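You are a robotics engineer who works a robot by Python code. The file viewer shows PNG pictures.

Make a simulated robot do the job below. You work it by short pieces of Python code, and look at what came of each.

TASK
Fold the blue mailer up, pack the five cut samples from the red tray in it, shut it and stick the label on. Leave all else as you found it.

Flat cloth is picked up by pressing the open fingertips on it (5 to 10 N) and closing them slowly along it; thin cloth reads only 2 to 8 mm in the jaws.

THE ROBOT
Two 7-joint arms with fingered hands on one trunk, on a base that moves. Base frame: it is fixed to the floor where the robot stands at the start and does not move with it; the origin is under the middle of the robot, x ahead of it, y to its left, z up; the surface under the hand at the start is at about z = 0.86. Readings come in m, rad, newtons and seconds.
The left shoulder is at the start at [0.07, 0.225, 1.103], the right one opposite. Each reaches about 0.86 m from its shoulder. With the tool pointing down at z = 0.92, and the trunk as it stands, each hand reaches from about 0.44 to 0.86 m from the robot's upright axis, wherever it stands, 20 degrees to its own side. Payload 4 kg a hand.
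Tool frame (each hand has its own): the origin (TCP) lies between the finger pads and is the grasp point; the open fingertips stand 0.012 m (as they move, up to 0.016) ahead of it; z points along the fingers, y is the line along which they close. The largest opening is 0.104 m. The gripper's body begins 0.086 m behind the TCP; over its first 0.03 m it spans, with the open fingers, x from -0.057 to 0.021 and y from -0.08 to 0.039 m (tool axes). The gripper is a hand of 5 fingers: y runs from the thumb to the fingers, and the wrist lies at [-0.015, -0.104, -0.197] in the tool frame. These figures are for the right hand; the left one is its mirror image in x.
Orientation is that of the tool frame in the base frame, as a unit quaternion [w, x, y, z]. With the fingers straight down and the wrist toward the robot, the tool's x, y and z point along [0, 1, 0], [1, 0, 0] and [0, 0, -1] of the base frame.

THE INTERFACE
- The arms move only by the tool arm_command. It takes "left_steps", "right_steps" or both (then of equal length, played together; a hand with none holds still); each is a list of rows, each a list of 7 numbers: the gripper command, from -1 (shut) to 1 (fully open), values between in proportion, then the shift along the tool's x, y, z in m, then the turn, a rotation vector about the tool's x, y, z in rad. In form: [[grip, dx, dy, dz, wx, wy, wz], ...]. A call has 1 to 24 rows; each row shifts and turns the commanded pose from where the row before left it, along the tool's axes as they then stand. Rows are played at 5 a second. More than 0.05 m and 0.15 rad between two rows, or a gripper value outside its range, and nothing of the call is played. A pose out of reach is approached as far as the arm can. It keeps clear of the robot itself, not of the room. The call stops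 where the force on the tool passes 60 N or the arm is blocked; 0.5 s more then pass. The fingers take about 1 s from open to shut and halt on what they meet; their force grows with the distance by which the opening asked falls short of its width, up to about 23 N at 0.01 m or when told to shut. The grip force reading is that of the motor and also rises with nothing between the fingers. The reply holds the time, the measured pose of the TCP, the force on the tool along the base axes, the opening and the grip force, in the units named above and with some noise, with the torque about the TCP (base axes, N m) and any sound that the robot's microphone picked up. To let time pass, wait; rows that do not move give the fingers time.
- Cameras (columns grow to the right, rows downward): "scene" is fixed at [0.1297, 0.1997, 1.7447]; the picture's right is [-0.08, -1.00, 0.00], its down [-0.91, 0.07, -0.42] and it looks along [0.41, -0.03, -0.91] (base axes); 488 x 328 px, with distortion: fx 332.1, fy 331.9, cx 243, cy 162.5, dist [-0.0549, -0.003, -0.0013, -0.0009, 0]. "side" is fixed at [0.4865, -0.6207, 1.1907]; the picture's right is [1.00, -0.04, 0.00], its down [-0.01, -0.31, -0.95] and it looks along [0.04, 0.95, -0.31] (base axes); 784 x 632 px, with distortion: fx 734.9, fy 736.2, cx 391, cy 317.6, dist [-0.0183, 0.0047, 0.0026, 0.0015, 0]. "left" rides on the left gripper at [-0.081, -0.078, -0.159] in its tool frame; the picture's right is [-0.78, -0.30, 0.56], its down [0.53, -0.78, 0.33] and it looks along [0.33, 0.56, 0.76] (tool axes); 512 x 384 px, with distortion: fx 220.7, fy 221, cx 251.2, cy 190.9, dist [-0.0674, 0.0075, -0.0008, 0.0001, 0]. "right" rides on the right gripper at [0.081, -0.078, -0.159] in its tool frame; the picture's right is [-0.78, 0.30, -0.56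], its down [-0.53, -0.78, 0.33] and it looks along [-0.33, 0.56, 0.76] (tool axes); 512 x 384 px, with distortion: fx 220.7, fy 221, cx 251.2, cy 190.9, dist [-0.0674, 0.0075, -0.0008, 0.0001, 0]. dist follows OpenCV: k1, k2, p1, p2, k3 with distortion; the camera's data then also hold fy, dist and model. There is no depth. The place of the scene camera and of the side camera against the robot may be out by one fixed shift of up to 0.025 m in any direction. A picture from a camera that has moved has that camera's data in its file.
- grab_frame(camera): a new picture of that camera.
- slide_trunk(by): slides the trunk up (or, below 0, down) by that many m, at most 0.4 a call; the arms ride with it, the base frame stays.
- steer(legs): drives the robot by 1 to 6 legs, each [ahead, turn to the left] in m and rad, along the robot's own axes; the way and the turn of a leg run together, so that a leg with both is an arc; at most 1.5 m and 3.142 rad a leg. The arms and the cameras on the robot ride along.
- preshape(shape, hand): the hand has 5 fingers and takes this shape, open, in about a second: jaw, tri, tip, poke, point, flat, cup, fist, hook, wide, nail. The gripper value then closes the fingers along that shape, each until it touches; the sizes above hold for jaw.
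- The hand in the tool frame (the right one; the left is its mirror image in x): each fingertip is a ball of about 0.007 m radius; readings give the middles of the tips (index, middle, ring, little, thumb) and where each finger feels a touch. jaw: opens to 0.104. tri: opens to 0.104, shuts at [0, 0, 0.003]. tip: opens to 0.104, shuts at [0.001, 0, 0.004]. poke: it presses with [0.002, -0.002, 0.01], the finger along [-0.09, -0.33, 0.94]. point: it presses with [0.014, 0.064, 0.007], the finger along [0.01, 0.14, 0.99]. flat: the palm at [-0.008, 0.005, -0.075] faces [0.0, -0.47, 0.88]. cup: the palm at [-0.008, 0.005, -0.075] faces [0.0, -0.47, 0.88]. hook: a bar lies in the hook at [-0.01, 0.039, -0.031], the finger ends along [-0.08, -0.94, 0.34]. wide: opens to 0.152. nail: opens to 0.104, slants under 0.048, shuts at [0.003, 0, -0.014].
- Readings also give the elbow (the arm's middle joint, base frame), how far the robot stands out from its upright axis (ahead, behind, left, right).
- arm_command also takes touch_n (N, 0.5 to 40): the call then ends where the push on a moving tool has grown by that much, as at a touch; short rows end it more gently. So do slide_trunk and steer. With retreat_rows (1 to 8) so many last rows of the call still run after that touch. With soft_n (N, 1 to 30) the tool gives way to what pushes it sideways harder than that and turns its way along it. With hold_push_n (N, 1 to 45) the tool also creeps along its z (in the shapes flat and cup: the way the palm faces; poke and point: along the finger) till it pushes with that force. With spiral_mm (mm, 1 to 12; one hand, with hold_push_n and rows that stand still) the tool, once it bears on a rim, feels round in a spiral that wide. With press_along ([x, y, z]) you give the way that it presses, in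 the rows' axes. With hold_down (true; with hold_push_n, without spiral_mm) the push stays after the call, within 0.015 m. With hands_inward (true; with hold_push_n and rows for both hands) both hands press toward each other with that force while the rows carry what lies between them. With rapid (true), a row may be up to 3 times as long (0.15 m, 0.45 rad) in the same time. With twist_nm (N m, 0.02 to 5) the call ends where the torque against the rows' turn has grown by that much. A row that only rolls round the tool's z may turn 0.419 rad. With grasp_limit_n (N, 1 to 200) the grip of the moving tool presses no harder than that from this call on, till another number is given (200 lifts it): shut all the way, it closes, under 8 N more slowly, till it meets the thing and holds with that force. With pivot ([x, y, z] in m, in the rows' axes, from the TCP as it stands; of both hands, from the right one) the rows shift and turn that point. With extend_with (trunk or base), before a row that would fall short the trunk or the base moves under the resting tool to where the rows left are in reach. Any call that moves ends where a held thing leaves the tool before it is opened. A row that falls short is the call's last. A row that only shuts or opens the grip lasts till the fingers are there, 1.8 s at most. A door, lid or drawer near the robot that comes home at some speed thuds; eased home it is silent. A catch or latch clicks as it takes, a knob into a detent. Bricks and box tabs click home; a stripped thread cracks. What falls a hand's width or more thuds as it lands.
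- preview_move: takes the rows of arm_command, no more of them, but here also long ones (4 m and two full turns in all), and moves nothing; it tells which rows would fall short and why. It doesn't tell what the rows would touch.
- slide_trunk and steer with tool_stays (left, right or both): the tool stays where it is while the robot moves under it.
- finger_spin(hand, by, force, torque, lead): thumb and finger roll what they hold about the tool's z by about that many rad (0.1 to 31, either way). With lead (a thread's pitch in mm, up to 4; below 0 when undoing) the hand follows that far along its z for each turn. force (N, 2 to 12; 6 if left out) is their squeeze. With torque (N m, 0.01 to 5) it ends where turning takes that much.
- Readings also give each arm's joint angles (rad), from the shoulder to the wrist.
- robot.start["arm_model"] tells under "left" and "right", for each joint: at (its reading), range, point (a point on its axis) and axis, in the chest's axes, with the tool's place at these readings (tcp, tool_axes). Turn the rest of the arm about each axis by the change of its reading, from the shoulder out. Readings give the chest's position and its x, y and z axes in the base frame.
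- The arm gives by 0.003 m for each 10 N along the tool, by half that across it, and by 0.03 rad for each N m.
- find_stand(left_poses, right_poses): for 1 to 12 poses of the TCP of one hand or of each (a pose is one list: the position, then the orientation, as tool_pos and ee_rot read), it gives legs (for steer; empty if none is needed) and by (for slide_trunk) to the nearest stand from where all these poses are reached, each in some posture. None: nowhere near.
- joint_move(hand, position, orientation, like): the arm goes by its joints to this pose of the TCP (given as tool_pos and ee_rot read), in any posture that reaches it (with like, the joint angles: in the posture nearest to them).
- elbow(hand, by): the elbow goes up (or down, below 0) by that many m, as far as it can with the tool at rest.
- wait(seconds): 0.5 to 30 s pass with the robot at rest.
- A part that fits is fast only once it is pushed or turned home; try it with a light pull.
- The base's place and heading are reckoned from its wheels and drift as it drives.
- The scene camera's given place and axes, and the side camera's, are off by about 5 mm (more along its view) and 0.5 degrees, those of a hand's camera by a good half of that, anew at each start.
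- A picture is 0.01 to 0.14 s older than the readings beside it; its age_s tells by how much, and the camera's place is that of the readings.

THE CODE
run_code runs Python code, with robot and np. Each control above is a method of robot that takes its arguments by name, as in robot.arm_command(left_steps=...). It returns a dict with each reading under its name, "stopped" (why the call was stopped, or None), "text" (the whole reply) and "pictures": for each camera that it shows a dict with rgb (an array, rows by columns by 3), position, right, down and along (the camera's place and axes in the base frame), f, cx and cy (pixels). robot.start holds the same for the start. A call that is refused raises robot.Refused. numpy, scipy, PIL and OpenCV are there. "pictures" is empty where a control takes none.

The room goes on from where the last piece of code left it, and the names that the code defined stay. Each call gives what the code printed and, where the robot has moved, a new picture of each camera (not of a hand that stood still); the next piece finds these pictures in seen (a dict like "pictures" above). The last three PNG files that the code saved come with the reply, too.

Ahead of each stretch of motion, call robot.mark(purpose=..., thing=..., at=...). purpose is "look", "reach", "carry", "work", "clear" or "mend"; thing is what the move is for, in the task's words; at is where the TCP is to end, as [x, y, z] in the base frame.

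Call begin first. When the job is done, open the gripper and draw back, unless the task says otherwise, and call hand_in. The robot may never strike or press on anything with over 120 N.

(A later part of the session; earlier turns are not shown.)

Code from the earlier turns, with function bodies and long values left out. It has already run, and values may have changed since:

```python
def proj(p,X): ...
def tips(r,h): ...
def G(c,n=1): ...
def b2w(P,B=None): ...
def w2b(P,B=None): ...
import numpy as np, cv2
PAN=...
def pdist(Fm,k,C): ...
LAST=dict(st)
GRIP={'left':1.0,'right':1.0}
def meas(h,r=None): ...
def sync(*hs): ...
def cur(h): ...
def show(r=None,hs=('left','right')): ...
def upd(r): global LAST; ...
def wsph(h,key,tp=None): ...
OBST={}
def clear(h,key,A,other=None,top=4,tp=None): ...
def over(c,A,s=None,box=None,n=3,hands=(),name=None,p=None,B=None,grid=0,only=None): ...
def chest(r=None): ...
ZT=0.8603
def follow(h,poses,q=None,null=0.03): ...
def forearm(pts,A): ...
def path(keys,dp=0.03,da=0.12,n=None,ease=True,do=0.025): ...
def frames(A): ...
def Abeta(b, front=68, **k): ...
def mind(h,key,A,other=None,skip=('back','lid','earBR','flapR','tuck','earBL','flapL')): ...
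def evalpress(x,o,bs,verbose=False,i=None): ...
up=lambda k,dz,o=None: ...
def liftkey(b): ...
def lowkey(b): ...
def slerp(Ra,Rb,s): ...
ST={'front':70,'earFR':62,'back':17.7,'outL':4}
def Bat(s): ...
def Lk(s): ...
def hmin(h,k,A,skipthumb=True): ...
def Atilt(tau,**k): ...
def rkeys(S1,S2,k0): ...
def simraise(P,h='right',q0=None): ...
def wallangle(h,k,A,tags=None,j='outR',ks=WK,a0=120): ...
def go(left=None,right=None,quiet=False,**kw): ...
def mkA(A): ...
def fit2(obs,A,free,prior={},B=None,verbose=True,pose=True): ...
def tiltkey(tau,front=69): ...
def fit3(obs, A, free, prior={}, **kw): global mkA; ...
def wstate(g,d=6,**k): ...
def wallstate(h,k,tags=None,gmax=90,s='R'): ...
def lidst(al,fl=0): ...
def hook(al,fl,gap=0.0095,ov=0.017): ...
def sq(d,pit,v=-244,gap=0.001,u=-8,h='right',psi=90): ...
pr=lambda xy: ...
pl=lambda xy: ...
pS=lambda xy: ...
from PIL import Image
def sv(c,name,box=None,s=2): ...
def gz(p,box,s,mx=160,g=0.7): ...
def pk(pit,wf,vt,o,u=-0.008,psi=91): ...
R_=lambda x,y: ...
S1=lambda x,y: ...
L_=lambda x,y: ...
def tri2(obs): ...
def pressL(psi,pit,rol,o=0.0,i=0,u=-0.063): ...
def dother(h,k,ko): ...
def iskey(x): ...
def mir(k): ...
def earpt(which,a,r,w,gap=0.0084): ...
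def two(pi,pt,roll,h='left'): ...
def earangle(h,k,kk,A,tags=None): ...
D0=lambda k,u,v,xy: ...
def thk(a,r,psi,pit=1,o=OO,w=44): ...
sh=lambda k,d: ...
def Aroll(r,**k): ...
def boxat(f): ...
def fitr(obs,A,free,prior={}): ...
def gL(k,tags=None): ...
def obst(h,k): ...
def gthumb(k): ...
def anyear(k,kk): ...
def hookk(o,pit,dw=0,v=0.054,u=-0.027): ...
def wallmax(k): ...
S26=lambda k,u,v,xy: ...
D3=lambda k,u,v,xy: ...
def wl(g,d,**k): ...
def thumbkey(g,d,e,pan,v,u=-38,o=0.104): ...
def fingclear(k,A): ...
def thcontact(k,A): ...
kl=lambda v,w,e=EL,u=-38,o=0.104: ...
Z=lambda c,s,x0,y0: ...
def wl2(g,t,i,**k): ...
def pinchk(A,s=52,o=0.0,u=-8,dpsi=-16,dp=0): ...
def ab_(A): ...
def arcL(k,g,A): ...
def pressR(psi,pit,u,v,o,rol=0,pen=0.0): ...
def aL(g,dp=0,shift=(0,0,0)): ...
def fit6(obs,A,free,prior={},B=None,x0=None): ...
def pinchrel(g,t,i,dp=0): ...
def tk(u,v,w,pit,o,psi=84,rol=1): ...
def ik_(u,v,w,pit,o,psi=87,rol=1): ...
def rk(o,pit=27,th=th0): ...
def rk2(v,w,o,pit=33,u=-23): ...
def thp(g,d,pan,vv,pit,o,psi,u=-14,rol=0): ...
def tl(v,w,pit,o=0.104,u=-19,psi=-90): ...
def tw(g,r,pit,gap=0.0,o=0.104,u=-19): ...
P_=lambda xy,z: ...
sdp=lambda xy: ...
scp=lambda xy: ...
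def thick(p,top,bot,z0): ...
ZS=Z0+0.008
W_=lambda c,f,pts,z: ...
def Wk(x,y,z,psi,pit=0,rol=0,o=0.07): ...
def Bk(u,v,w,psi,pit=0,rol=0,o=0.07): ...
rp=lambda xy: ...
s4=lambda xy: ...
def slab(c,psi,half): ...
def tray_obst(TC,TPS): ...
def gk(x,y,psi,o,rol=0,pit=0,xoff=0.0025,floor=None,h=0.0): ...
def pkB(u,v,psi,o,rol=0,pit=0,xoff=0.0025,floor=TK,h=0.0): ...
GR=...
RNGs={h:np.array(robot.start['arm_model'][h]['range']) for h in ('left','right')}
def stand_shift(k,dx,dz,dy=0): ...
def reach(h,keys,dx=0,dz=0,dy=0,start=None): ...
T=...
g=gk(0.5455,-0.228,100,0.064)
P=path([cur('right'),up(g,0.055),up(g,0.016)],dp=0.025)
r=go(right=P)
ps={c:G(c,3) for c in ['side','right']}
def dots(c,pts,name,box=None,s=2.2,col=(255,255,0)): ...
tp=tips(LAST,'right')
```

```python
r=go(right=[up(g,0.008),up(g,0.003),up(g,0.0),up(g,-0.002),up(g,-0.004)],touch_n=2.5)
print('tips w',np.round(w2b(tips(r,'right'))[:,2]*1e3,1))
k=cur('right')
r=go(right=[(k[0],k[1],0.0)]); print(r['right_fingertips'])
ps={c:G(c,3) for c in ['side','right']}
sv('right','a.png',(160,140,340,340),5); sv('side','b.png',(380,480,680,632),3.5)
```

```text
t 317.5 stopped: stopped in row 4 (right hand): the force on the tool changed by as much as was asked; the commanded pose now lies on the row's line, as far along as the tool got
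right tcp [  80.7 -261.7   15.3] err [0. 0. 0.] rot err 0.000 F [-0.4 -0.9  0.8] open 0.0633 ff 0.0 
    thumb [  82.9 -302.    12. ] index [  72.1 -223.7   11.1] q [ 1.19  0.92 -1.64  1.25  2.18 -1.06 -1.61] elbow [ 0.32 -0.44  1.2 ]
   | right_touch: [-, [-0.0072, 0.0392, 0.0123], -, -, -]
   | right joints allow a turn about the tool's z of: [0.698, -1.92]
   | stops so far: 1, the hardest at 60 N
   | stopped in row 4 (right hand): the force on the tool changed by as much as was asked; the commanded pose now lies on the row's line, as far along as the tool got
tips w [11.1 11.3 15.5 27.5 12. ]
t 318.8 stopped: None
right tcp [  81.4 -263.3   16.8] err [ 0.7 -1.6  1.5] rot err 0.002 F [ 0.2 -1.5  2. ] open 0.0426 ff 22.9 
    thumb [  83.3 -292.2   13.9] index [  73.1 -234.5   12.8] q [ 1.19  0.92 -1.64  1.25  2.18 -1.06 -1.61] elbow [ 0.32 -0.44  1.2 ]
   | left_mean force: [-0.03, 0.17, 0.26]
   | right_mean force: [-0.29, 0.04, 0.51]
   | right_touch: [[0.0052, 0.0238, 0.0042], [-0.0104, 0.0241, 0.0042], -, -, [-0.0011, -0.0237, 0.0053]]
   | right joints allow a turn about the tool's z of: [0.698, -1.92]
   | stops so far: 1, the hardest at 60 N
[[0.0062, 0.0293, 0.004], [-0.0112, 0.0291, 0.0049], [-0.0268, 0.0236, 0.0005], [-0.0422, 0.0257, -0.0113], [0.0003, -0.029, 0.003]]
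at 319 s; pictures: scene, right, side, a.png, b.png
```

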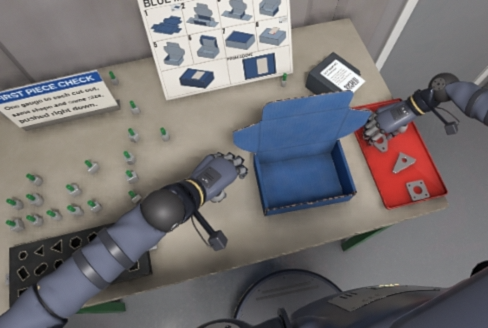

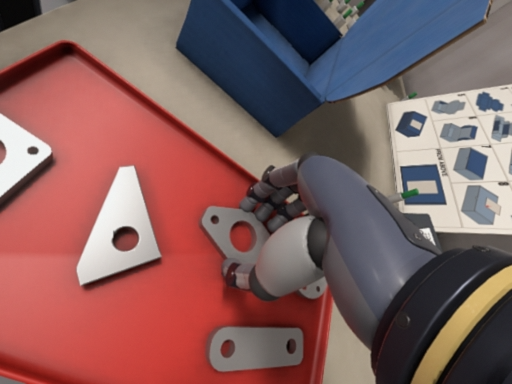

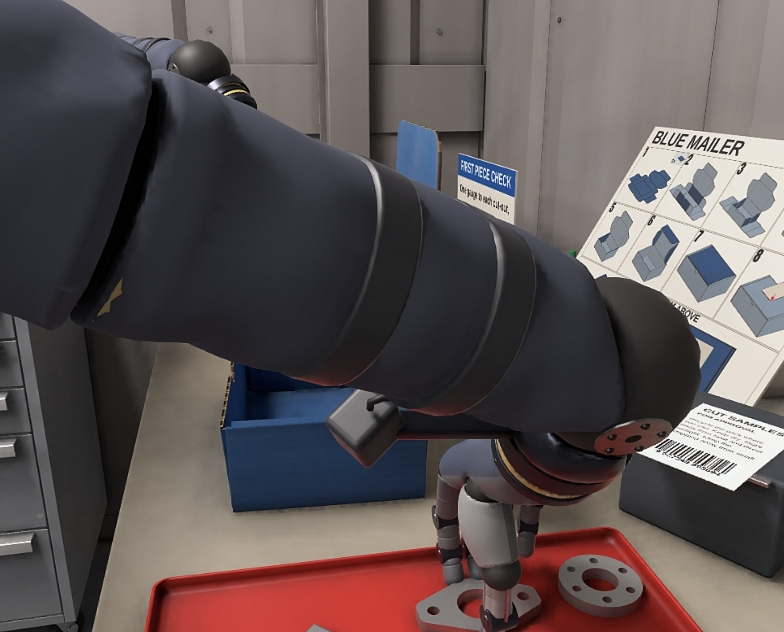

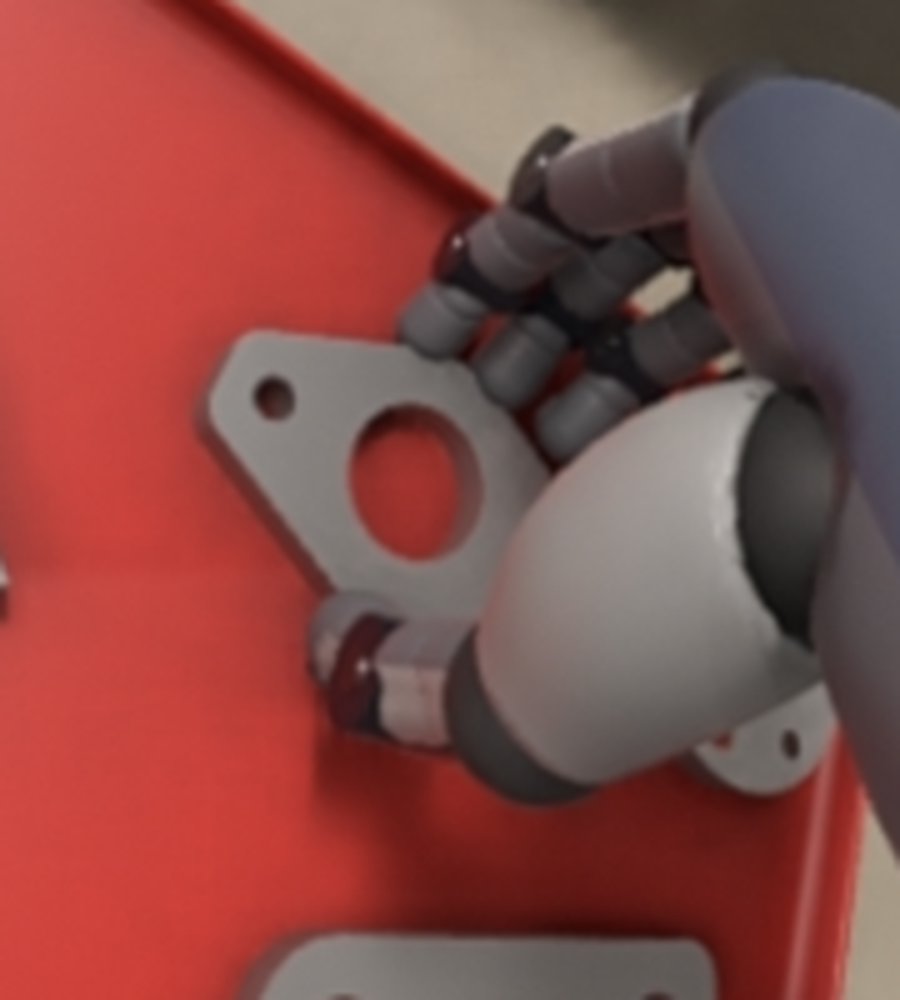

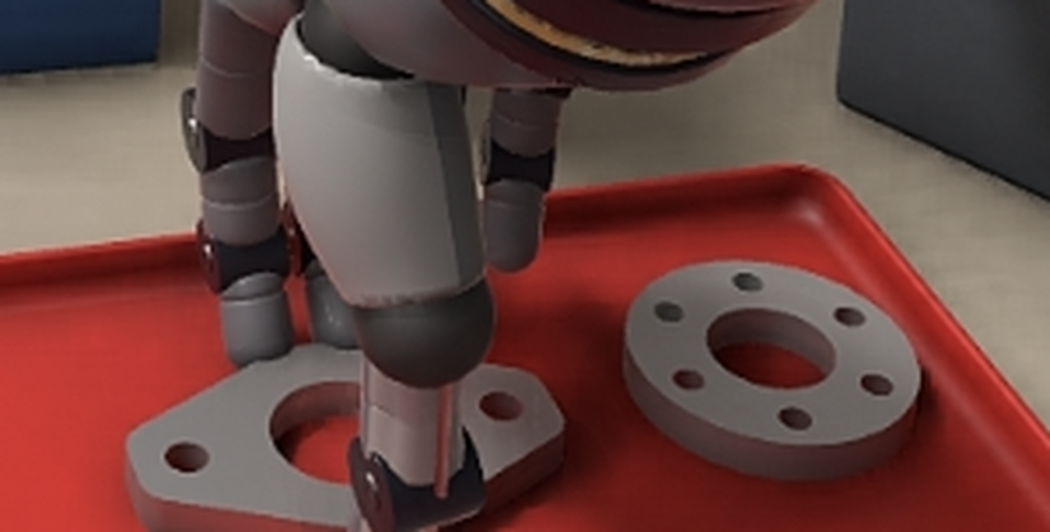

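```python
Z0=ZT+0.0038; ZS=Z0+0.008
def chk(h,P,A=None,oo=None):
    out=[]
    for k in P:
        kk=(k[0],k[1],k[2] if oo is None else oo); C,Rr,T=wsph(h,kk); Fm=frames(A or ST)
        d=min(((pdist(Fm,p_,C)[0]-Rr).min(),p_) for p_ in PAN if p_!='base'); W=b2w(C)
        o_=min(((fn(W)-Rr).min(),nm) for nm,fn in OBST.items() if nm!='tray'); out.append(min(d,o_))
    i=int(np.argmin([o[0] for o in out])); return 'min %.0f mm %s at row %d/%d'%(out[i][0]*1e3,out[i][1],i,len(P))
k0=cur('right'); wg=meas('right')[0][2]-ZT
pl=Bk(-12,42,wg*1e3-0.5,90,0,0,0.0)
P=path([k0,sh(k0,(-3,0,25)),Bk(50,-250,80,93,0,0,0),Bk(8,-200,116,91,0,0,0),Bk(-10,-110,122,90,0,0,0),Bk(-12,-10,112,90,0,0,0),Bk(-12,38,68,90,0,0,0),up(pl,0.007)],dp=0.036)
print(len(P),chk('right',P,oo=0.045),min(dother('right',k,cur('left'))[0] for k in P))
F=follow('right',P); print(max(f[1] for f in F),min(forearm(f[2],ST) for f in F),np.round(F[-1][0],2))
robot.mark(purpose='carry',thing='cut sample: oval flange',at=[float(x) for x in b2w(pl[0])])
r=go(right=P)
if not r['stopped']:
    r=go(right=[up(pl,0.003),up(pl,0.0),up(pl,-0.002),up(pl,-0.004)],touch_n=2.5)
ps={c:G(c,3) for c in ['side','right']}
sv('right','a.png',None,2.2)
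```

```text
14 min 9 mm inL at row 13/14 0.08623922258033706
6.310596861806894e-16 (np.float64(0.03873065007668693), 'lid') [ 1.14  0.52 -1.66  1.73  1.39 -0.73 -0.42]
t 320.2 stopped: stopped in row 5 (right hand): the held thing left the tool; the commanded pose is now the measured one
right tcp [  42.9 -244.2   88.9] err [0. 0. 0.] rot err 0.000 F [-1.2 -0.5 -0.4] open 0.0107 ff 0.0 
    thumb [  43.5 -256.7   85.7] index [  36.4 -231.8   84.5] q [ 1.32  1.1  -1.65  1.61  2.1  -1.03 -1.36] elbow [ 0.28 -0.48  1.24]
   | right joints allow a turn about the tool's z of: [3.491, -2.269]
   | stops so far: 1, the hardest at 60 N
   | stopped in row 5 (right hand): the held thing left the tool; the commanded pose is now the measured one
at 320 s; pictures: scene, right, side, a.png
```

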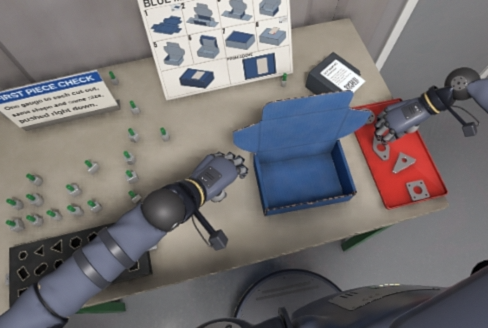

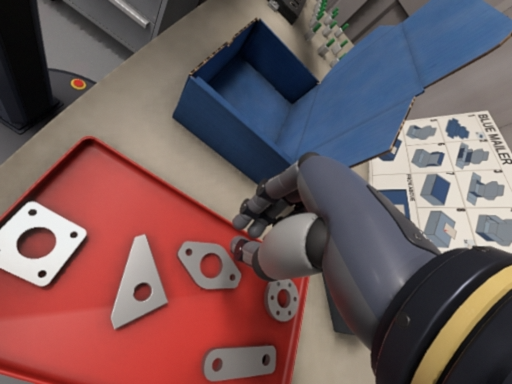

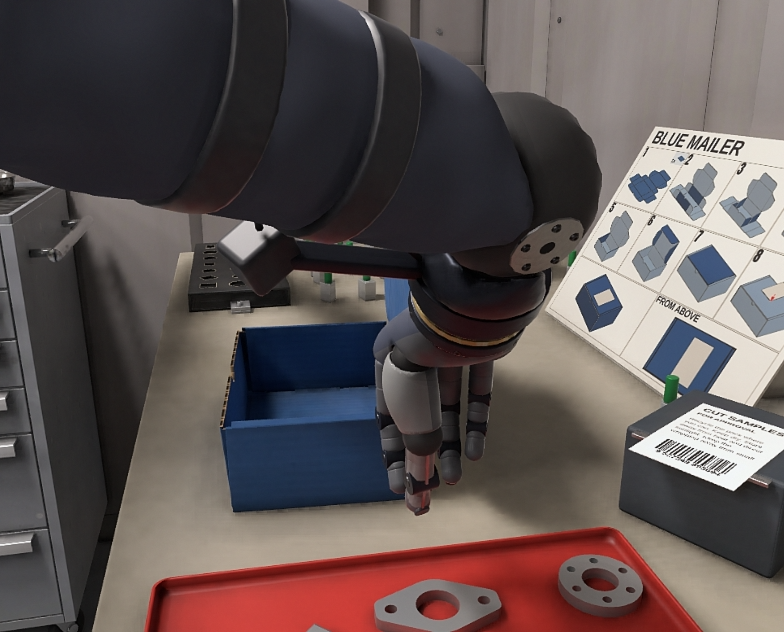

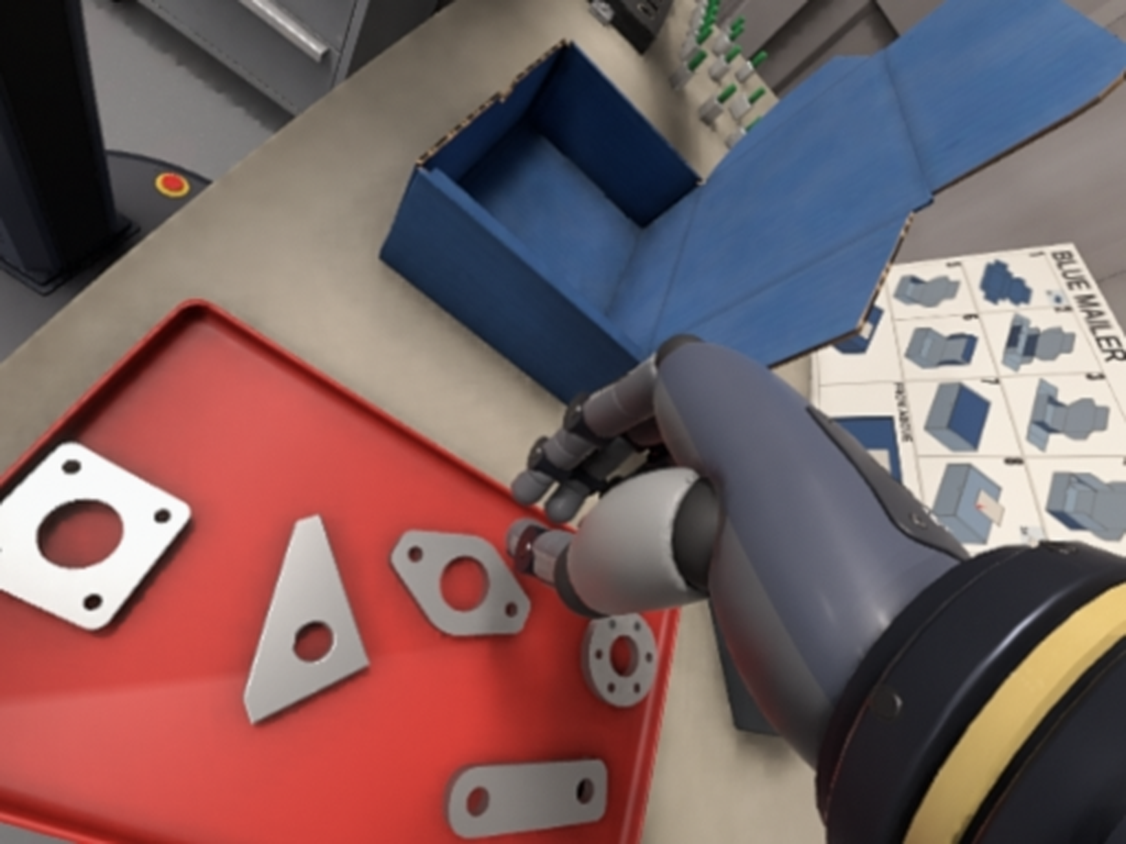

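```python
ov=W_('right',rp,[(415,553),(510,609),(464,584)],ZS); print(ov,np.degrees(np.arctan2(*(ov[1]-ov[0])[[1,0]])))
sv_=W_('side',lambda xy:np.array(xy,float),[(391,609),(484,600)],ZS); print(sv_,sv_.mean(0))
rg=W_('right',rp,[(623,656),(598,654),(649,657)],ZS); print('ring',rg)
print('link',W_('right',rp,[(477,800),(585,790)],ZS),'tri',W_('right',rp,[(314,641),(369,664)],ZS),'sq',W_('right',rp,[(81,535)],ZS))
rr=robot.grab_frame(camera='right'); print([k for k in rr.keys()])
sv('side','a.png',(340,530,680,632),3.5); sv('right','b.png',(80,210,330,384),4.5)
```

```text
[[ 0.4883 -0.2312  0.8721]
 [ 0.5472 -0.2259  0.8721]
 [ 0.5181 -0.2294  0.8721]] 5.141799608838184
[[ 0.4919 -0.2306  0.8721]
 [ 0.5517 -0.2248  0.8721]] [ 0.5218 -0.2277  0.8721]
ring [[ 0.627  -0.2099  0.8721]
 [ 0.6096 -0.2177  0.8721]
 [ 0.6462 -0.2006  0.8721]]
link [[ 0.5755 -0.3062  0.8721]
 [ 0.632  -0.2804  0.8721]] tri [[ 0.4731 -0.2858  0.8721]
 [ 0.4986 -0.2819  0.8721]] sq [[ 0.3805 -0.2993  0.8721]]
['stopped', 'text', 'taken', 'pictures']
at 320 s; pictures: a.png, b.png
```

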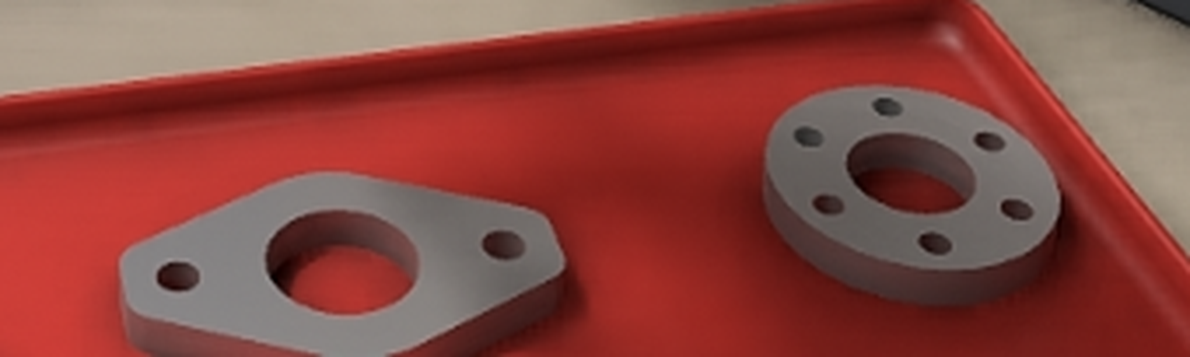

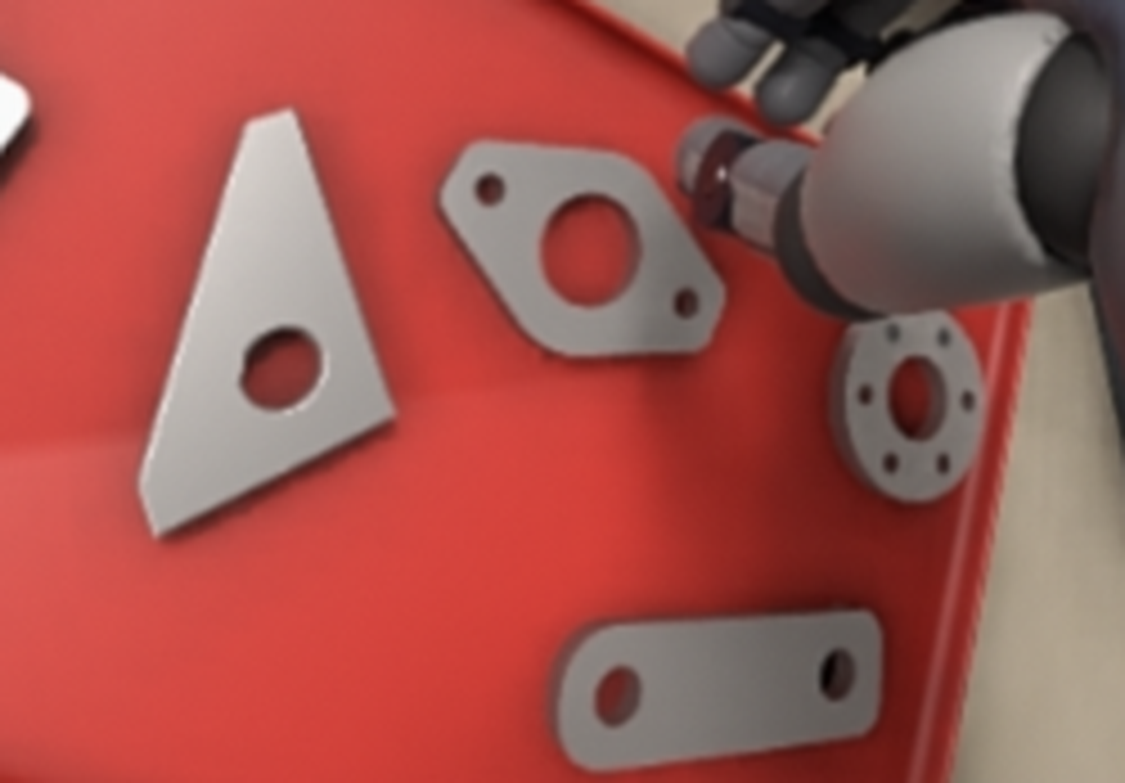

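```python
k=cur('right'); print(clear('right',(k[0],k[1],0.104),ST,top=3))
assert chk('right',[(k[0],k[1],0.104)]).split()[1].lstrip('-').isdigit() and int(chk('right',[(k[0],k[1],0.104)]).split()[1])>=12
robot.mark(purpose='mend',thing='cut sample: oval flange',at=[0.517,-0.229,0.875])
r=upd(robot.preshape(shape='tri',hand='right')); GRIP['right']=1.0; show(r,['right']); print(r['right_fingertips'])
ps={c:G(c,3) for c in ['side','right']}
sv('right','a.png',None,2.2); sv('side','b.png',(300,300,620,632),3)
```

```text
flapR/little2 13 flapR/little3 14 outR/ring3 55
t 321.3 stopped: None
right tcp [  42.5 -243.9   90.9] err [-0.4  0.3  2. ] rot err 0.003 F [-0.3  0.2 -0.1] open 0.0974 ff 0.0 
    thumb [  46.  -300.9   88.8] index [  31.1 -190.    86.8] q [ 1.32  1.1  -1.65  1.61  2.1  -1.03 -1.36] elbow [ 0.28 -0.48  1.24]
   | stops so far: 1, the hardest at 60 N
[[0.0086, 0.0544, 0.0041], [-0.0092, 0.0558, 0.0055], [-0.0253, -0.0085, -0.0545], [-0.0356, -0.0086, -0.0583], [-0.0005, -0.0571, 0.002]]
at 322 s; pictures: scene, right, side, a.png, b.png
```

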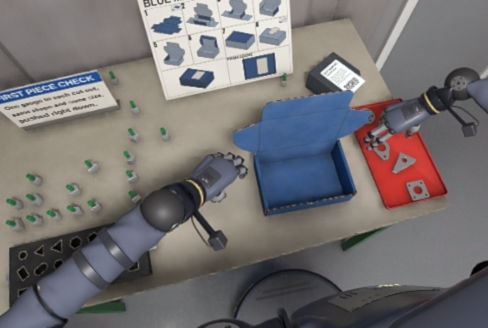

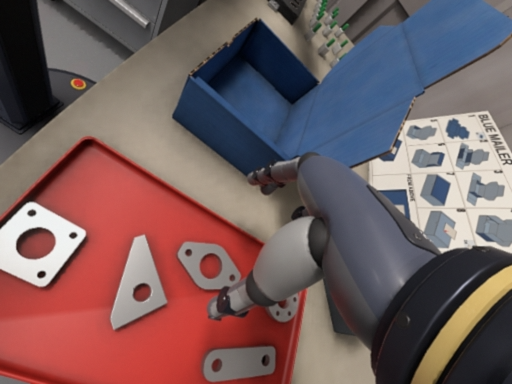

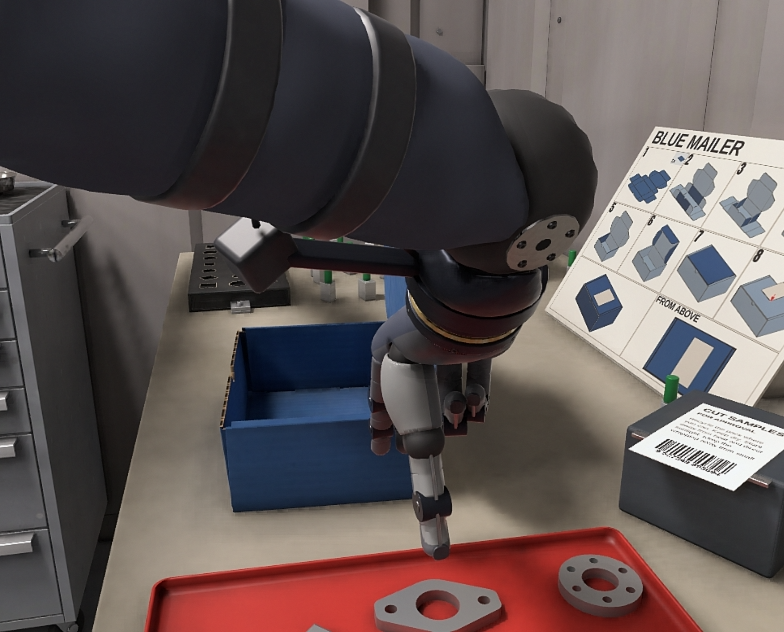

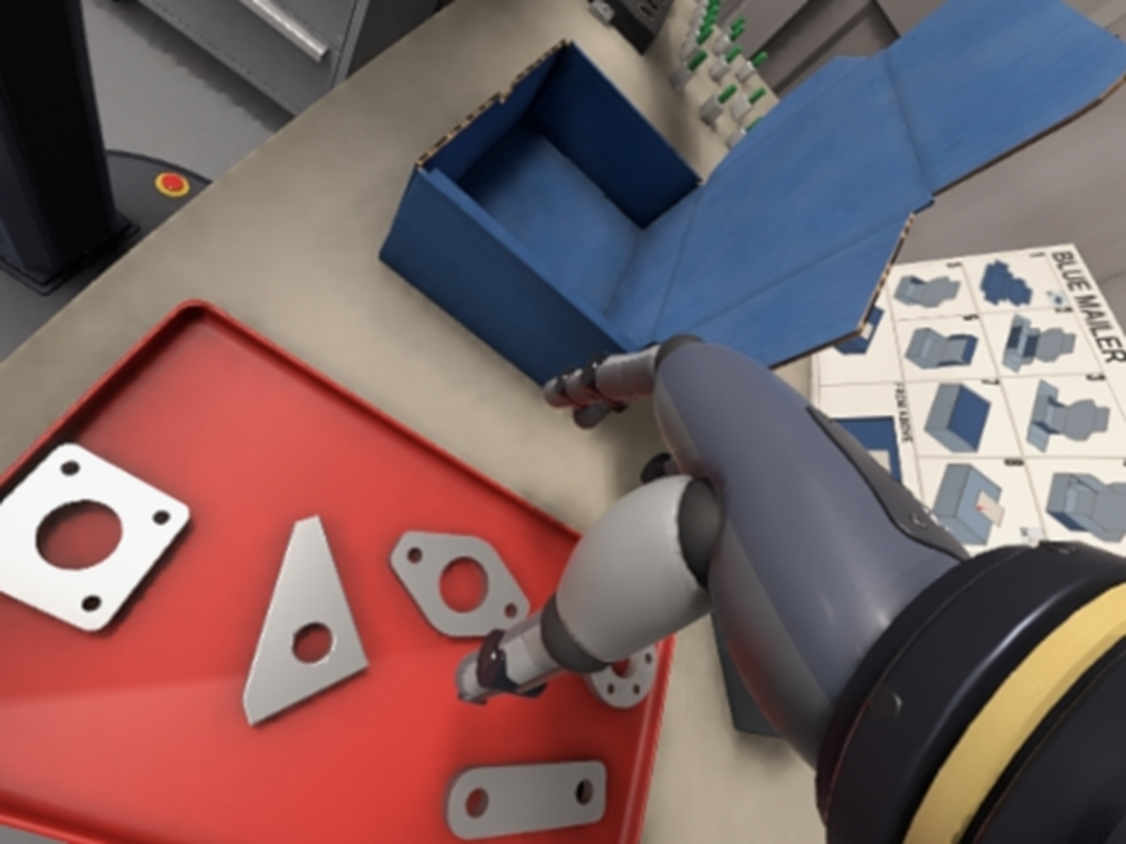

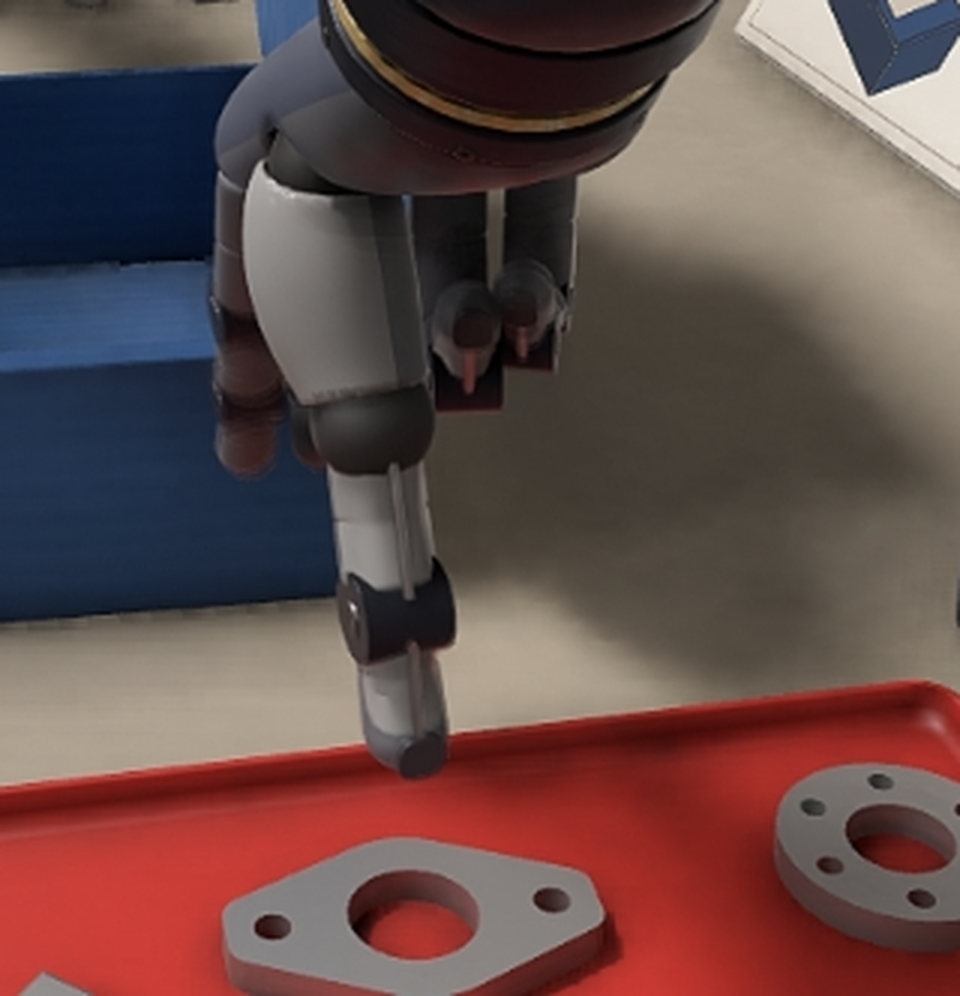

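```python
def tg(x,y,psi,o,w=0.0127,pit=1.5,rol=-3): return Wk(x,y,ZT+w,psi,pit,rol,o)
def contact(n=3):
    T_=[];C_=[];F_=[]
    for i in range(n):
        r=upd(robot.wait(seconds=0.5)); T_.append(r['right_fingertips']); F_.append(r['right_contact_force'])
        C_.append([c if c is not None and len(np.atleast_1d(c))==3 else [np.nan]*3 for c in r['right_touch']])
    return np.mean(T_,0),np.nanmean(np.array(C_,float),0),np.mean(F_,0)
print(LAST.get('right_touch'))
g=tg(0.519,-0.229,95.3,0.063)
P=path([cur('right'),up(g,0.04,0.07),up(g,0.012)],dp=0.022,do=0.015)+[up(g,0.006),up(g,0.002),g,g]
r=go(right=P); print('tips w',np.round(w2b(tips(r,'right'))[:,2]*1e3,1),r['right_fingertips'])
ps={c:G(c,3) for c in ['side','right']}
sv('right','a.png',(160,140,340,340),5); sv('side','b.png',(340,480,640,632),3.5)
```

```text
None
t 325.8 stopped: None
right tcp [  57.6 -260.6   14.8] err [ 0.8 -0.8  2.1] rot err 0.009 F [-1.3  0.1  4.9] open 0.0614 ff 0.2 
    thumb [  57.7 -300.2   12. ] index [  48.3 -223.1   10.7] q [ 1.14  1.04 -1.61  1.44  2.13 -0.91 -1.54] elbow [ 0.29 -0.46  1.21]
   | right_touch: [-, -, -, -, [0.0042, -0.0444, 0.0115]]
   | right joints allow a turn about the tool's z of: [0.524, -2.094]
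   | stops so far: 1, the hardest at 60 N
tips w [10.7 12.5 71.1 78.7 12. ] [[0.0096, 0.0374, 0.0043], [-0.0089, 0.0393, 0.0036], [-0.0256, -0.0066, -0.0551], [-0.0363, -0.0095, -0.0621], [-0.0001, -0.0396, 0.002]]
at 326 s; pictures: scene, right, side, a.png, b.png
```

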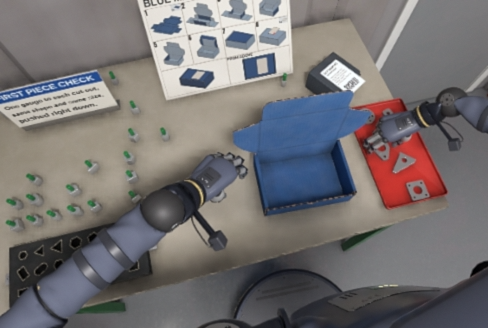

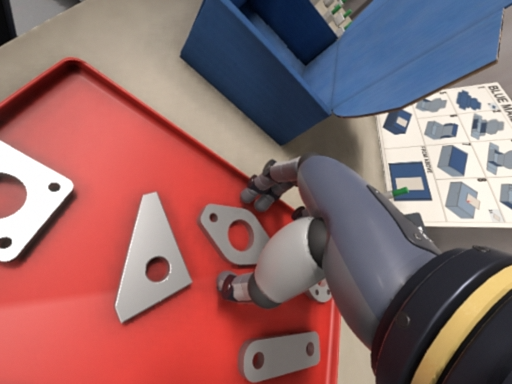

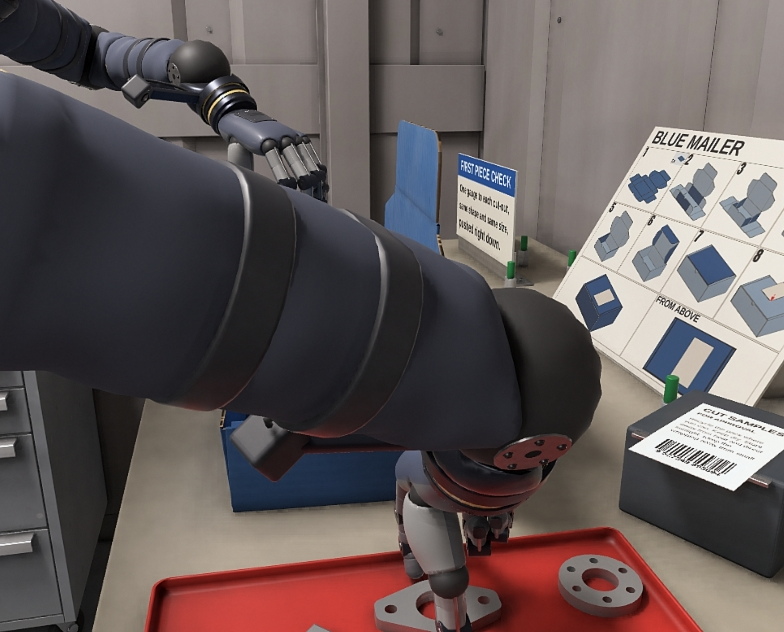

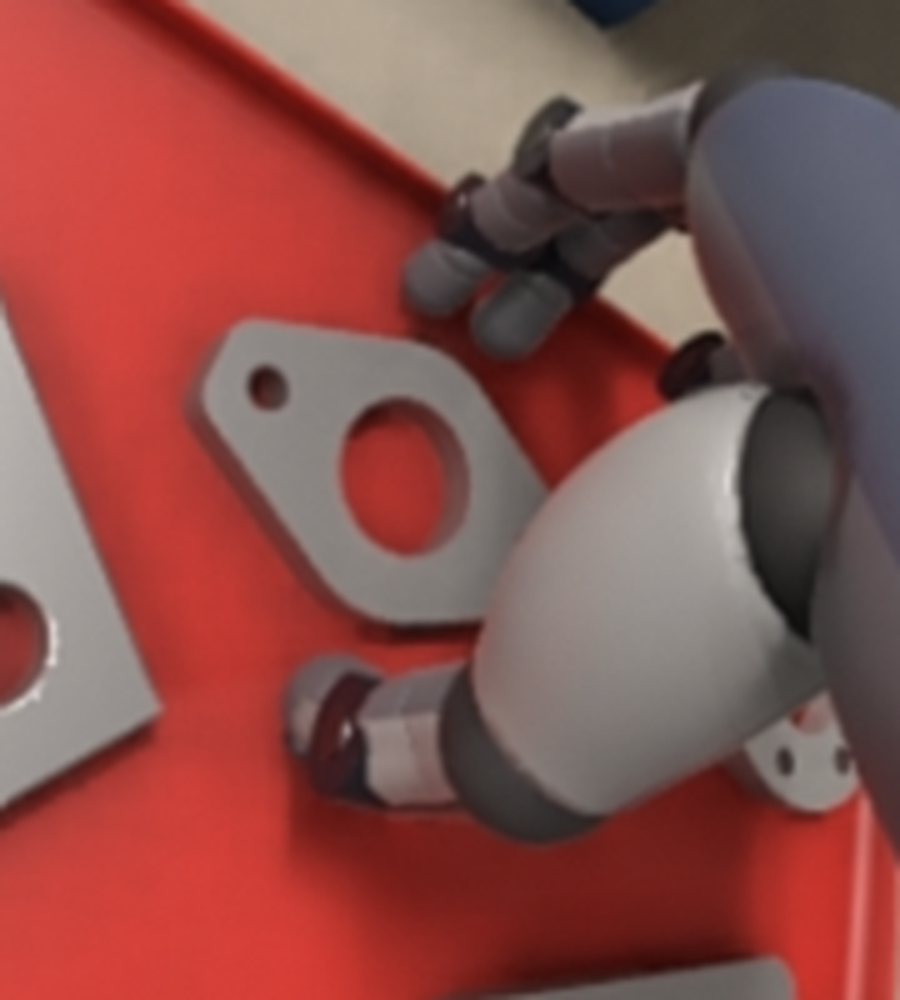

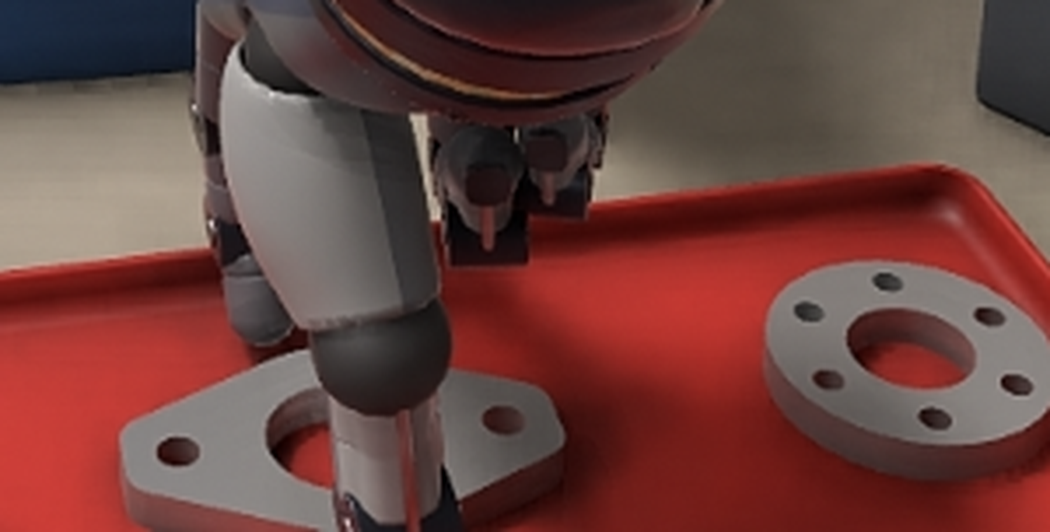

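```python
import re,ast
def touches(r,h='right'):
    l=[x for x in r['text'].split('\n') if x.startswith(h+'_touch')]
    if not l: return [None]*5
    return ast.literal_eval(re.sub(r'(?<=[\[ ])-(?=[,\]])','None',l[0].split(': ',1)[1]))
def grip_report(r,h='right'):
    tp=np.array(r[h+'_fingertips']); R=meas(h,r)[1]; out=[]
    for i,c in enumerate(touches(r,h)):
        if c is not None:
            d=R@(np.array(c)-tp[i]); out.append('%s %.0fdeg(r%.1f)'%('imrlt'[i],np.degrees(np.arctan2(-d[2],np.hypot(d[0],d[1]))),np.linalg.norm(d)*1e3))
    print('open',r[h+'_opening'],'ff',r[h+'_finger_force'],'F',r[h+'_contact_force'],'tips w',np.round(w2b(tips(r,h))[[0,1,4],2]*1e3,1),'gap %.1f'%((tp[0,1]+tp[1,1])/2*1e3-tp[4,1]*1e3),out)
k=cur('right')
r=go(right=[(k[0],k[1],0.0)],grasp_limit_n=12,quiet=True); print(r['stopped']); grip_report(r); print(touches(r),r['right_fingertips'])
ps={c:G(c,3) for c in ['side','right']}
sv('right','a.png',(160,140,340,340),5); sv('side','b.png',(340,480,640,632),3.5)
```

```text
None
open 0.0482 ff 0.2 F [-1.0, -1.8, 5.8] tips w [11.7 11.7 11.3] gap 64.5 ['t 59deg(r8.9)']
[None, None, None, None, [0.0037, -0.0401, 0.011]] [[0.0093, 0.0296, 0.0038], [-0.0086, 0.0259, 0.0047], [-0.0256, -0.0066, -0.0551], [-0.0363, -0.0095, -0.0621], [0.0002, -0.0367, 0.0036]]
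at 328 s; pictures: scene, right, side, a.png, b.png
```

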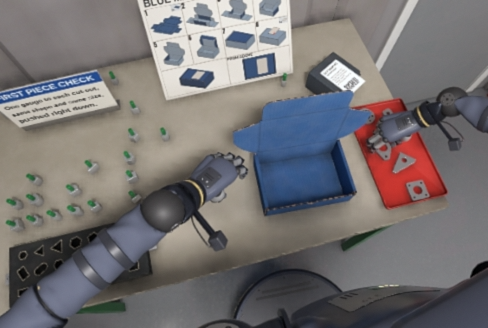

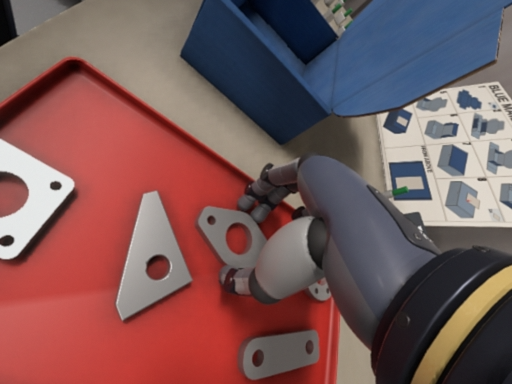

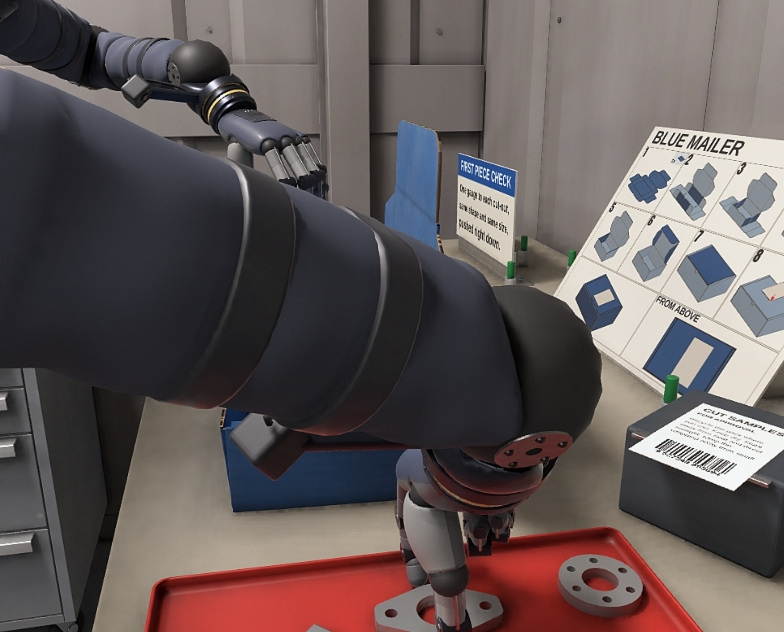

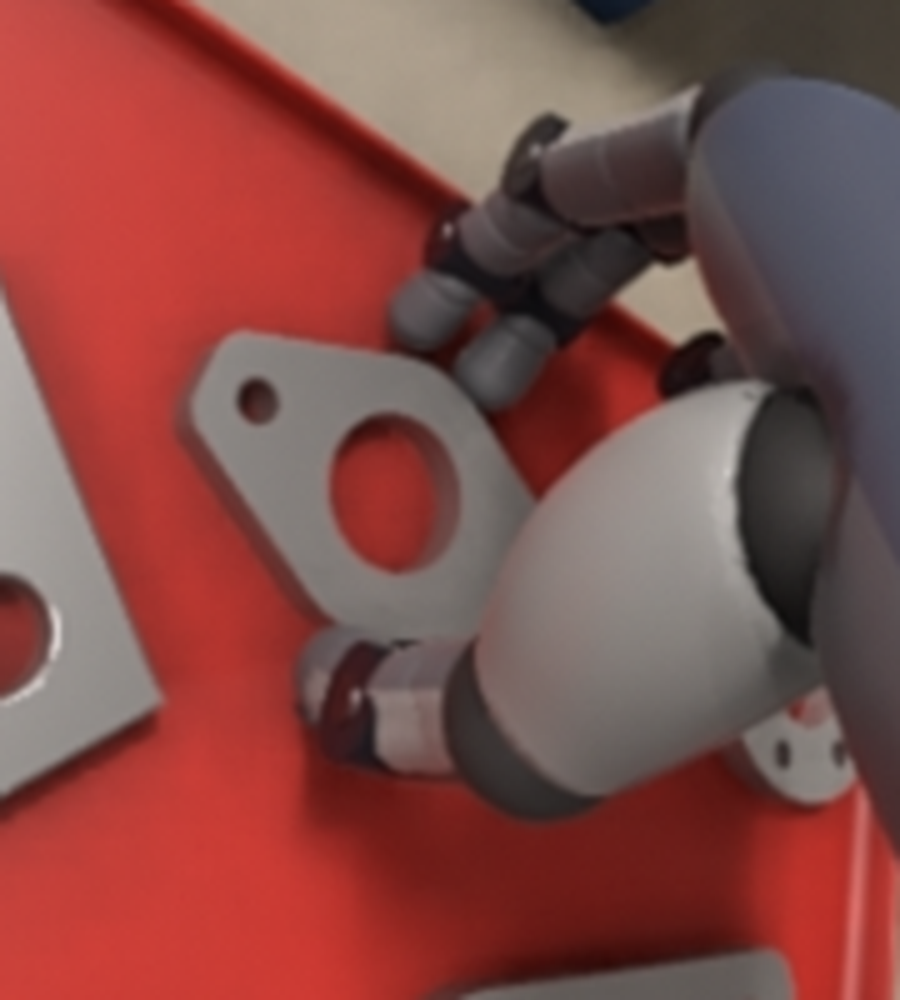

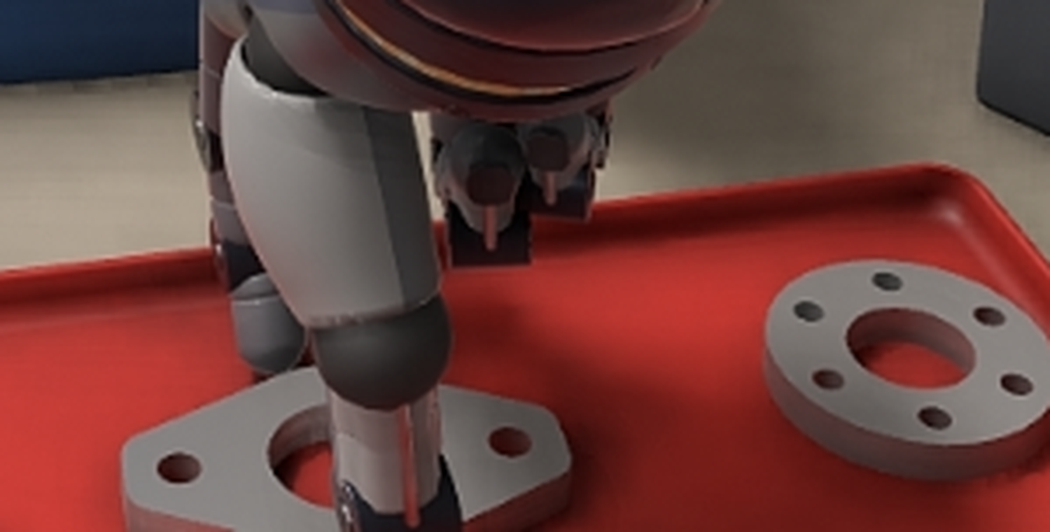

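```python
r=upd(robot.wait(seconds=1.0)); grip_report(r); print(touches(r),r['right_fingertips'])
ps={c:G(c,3) for c in ['side','right']}
sv('right','a.png',(160,140,340,340),5)
```

```text
open 0.0414 ff 12.1 F [-0.1, -1.8, 5.0] tips w [11.2 12.3 12. ] gap 56.5 ['i 2deg(r5.7)', 'm 13deg(r4.4)', 't 46deg(r3.5)']
[[0.0066, 0.0208, 0.0046], [-0.0064, 0.0199, 0.005], None, None, [0.0012, -0.0295, 0.0055]] [[0.0095, 0.0257, 0.0043], [-0.0084, 0.0237, 0.0042], [-0.0253, -0.0062, -0.0649], [-0.0363, -0.0065, -0.07], [0.0003, -0.0318, 0.003]]
at 329 s; pictures: scene, right, side, a.png
```

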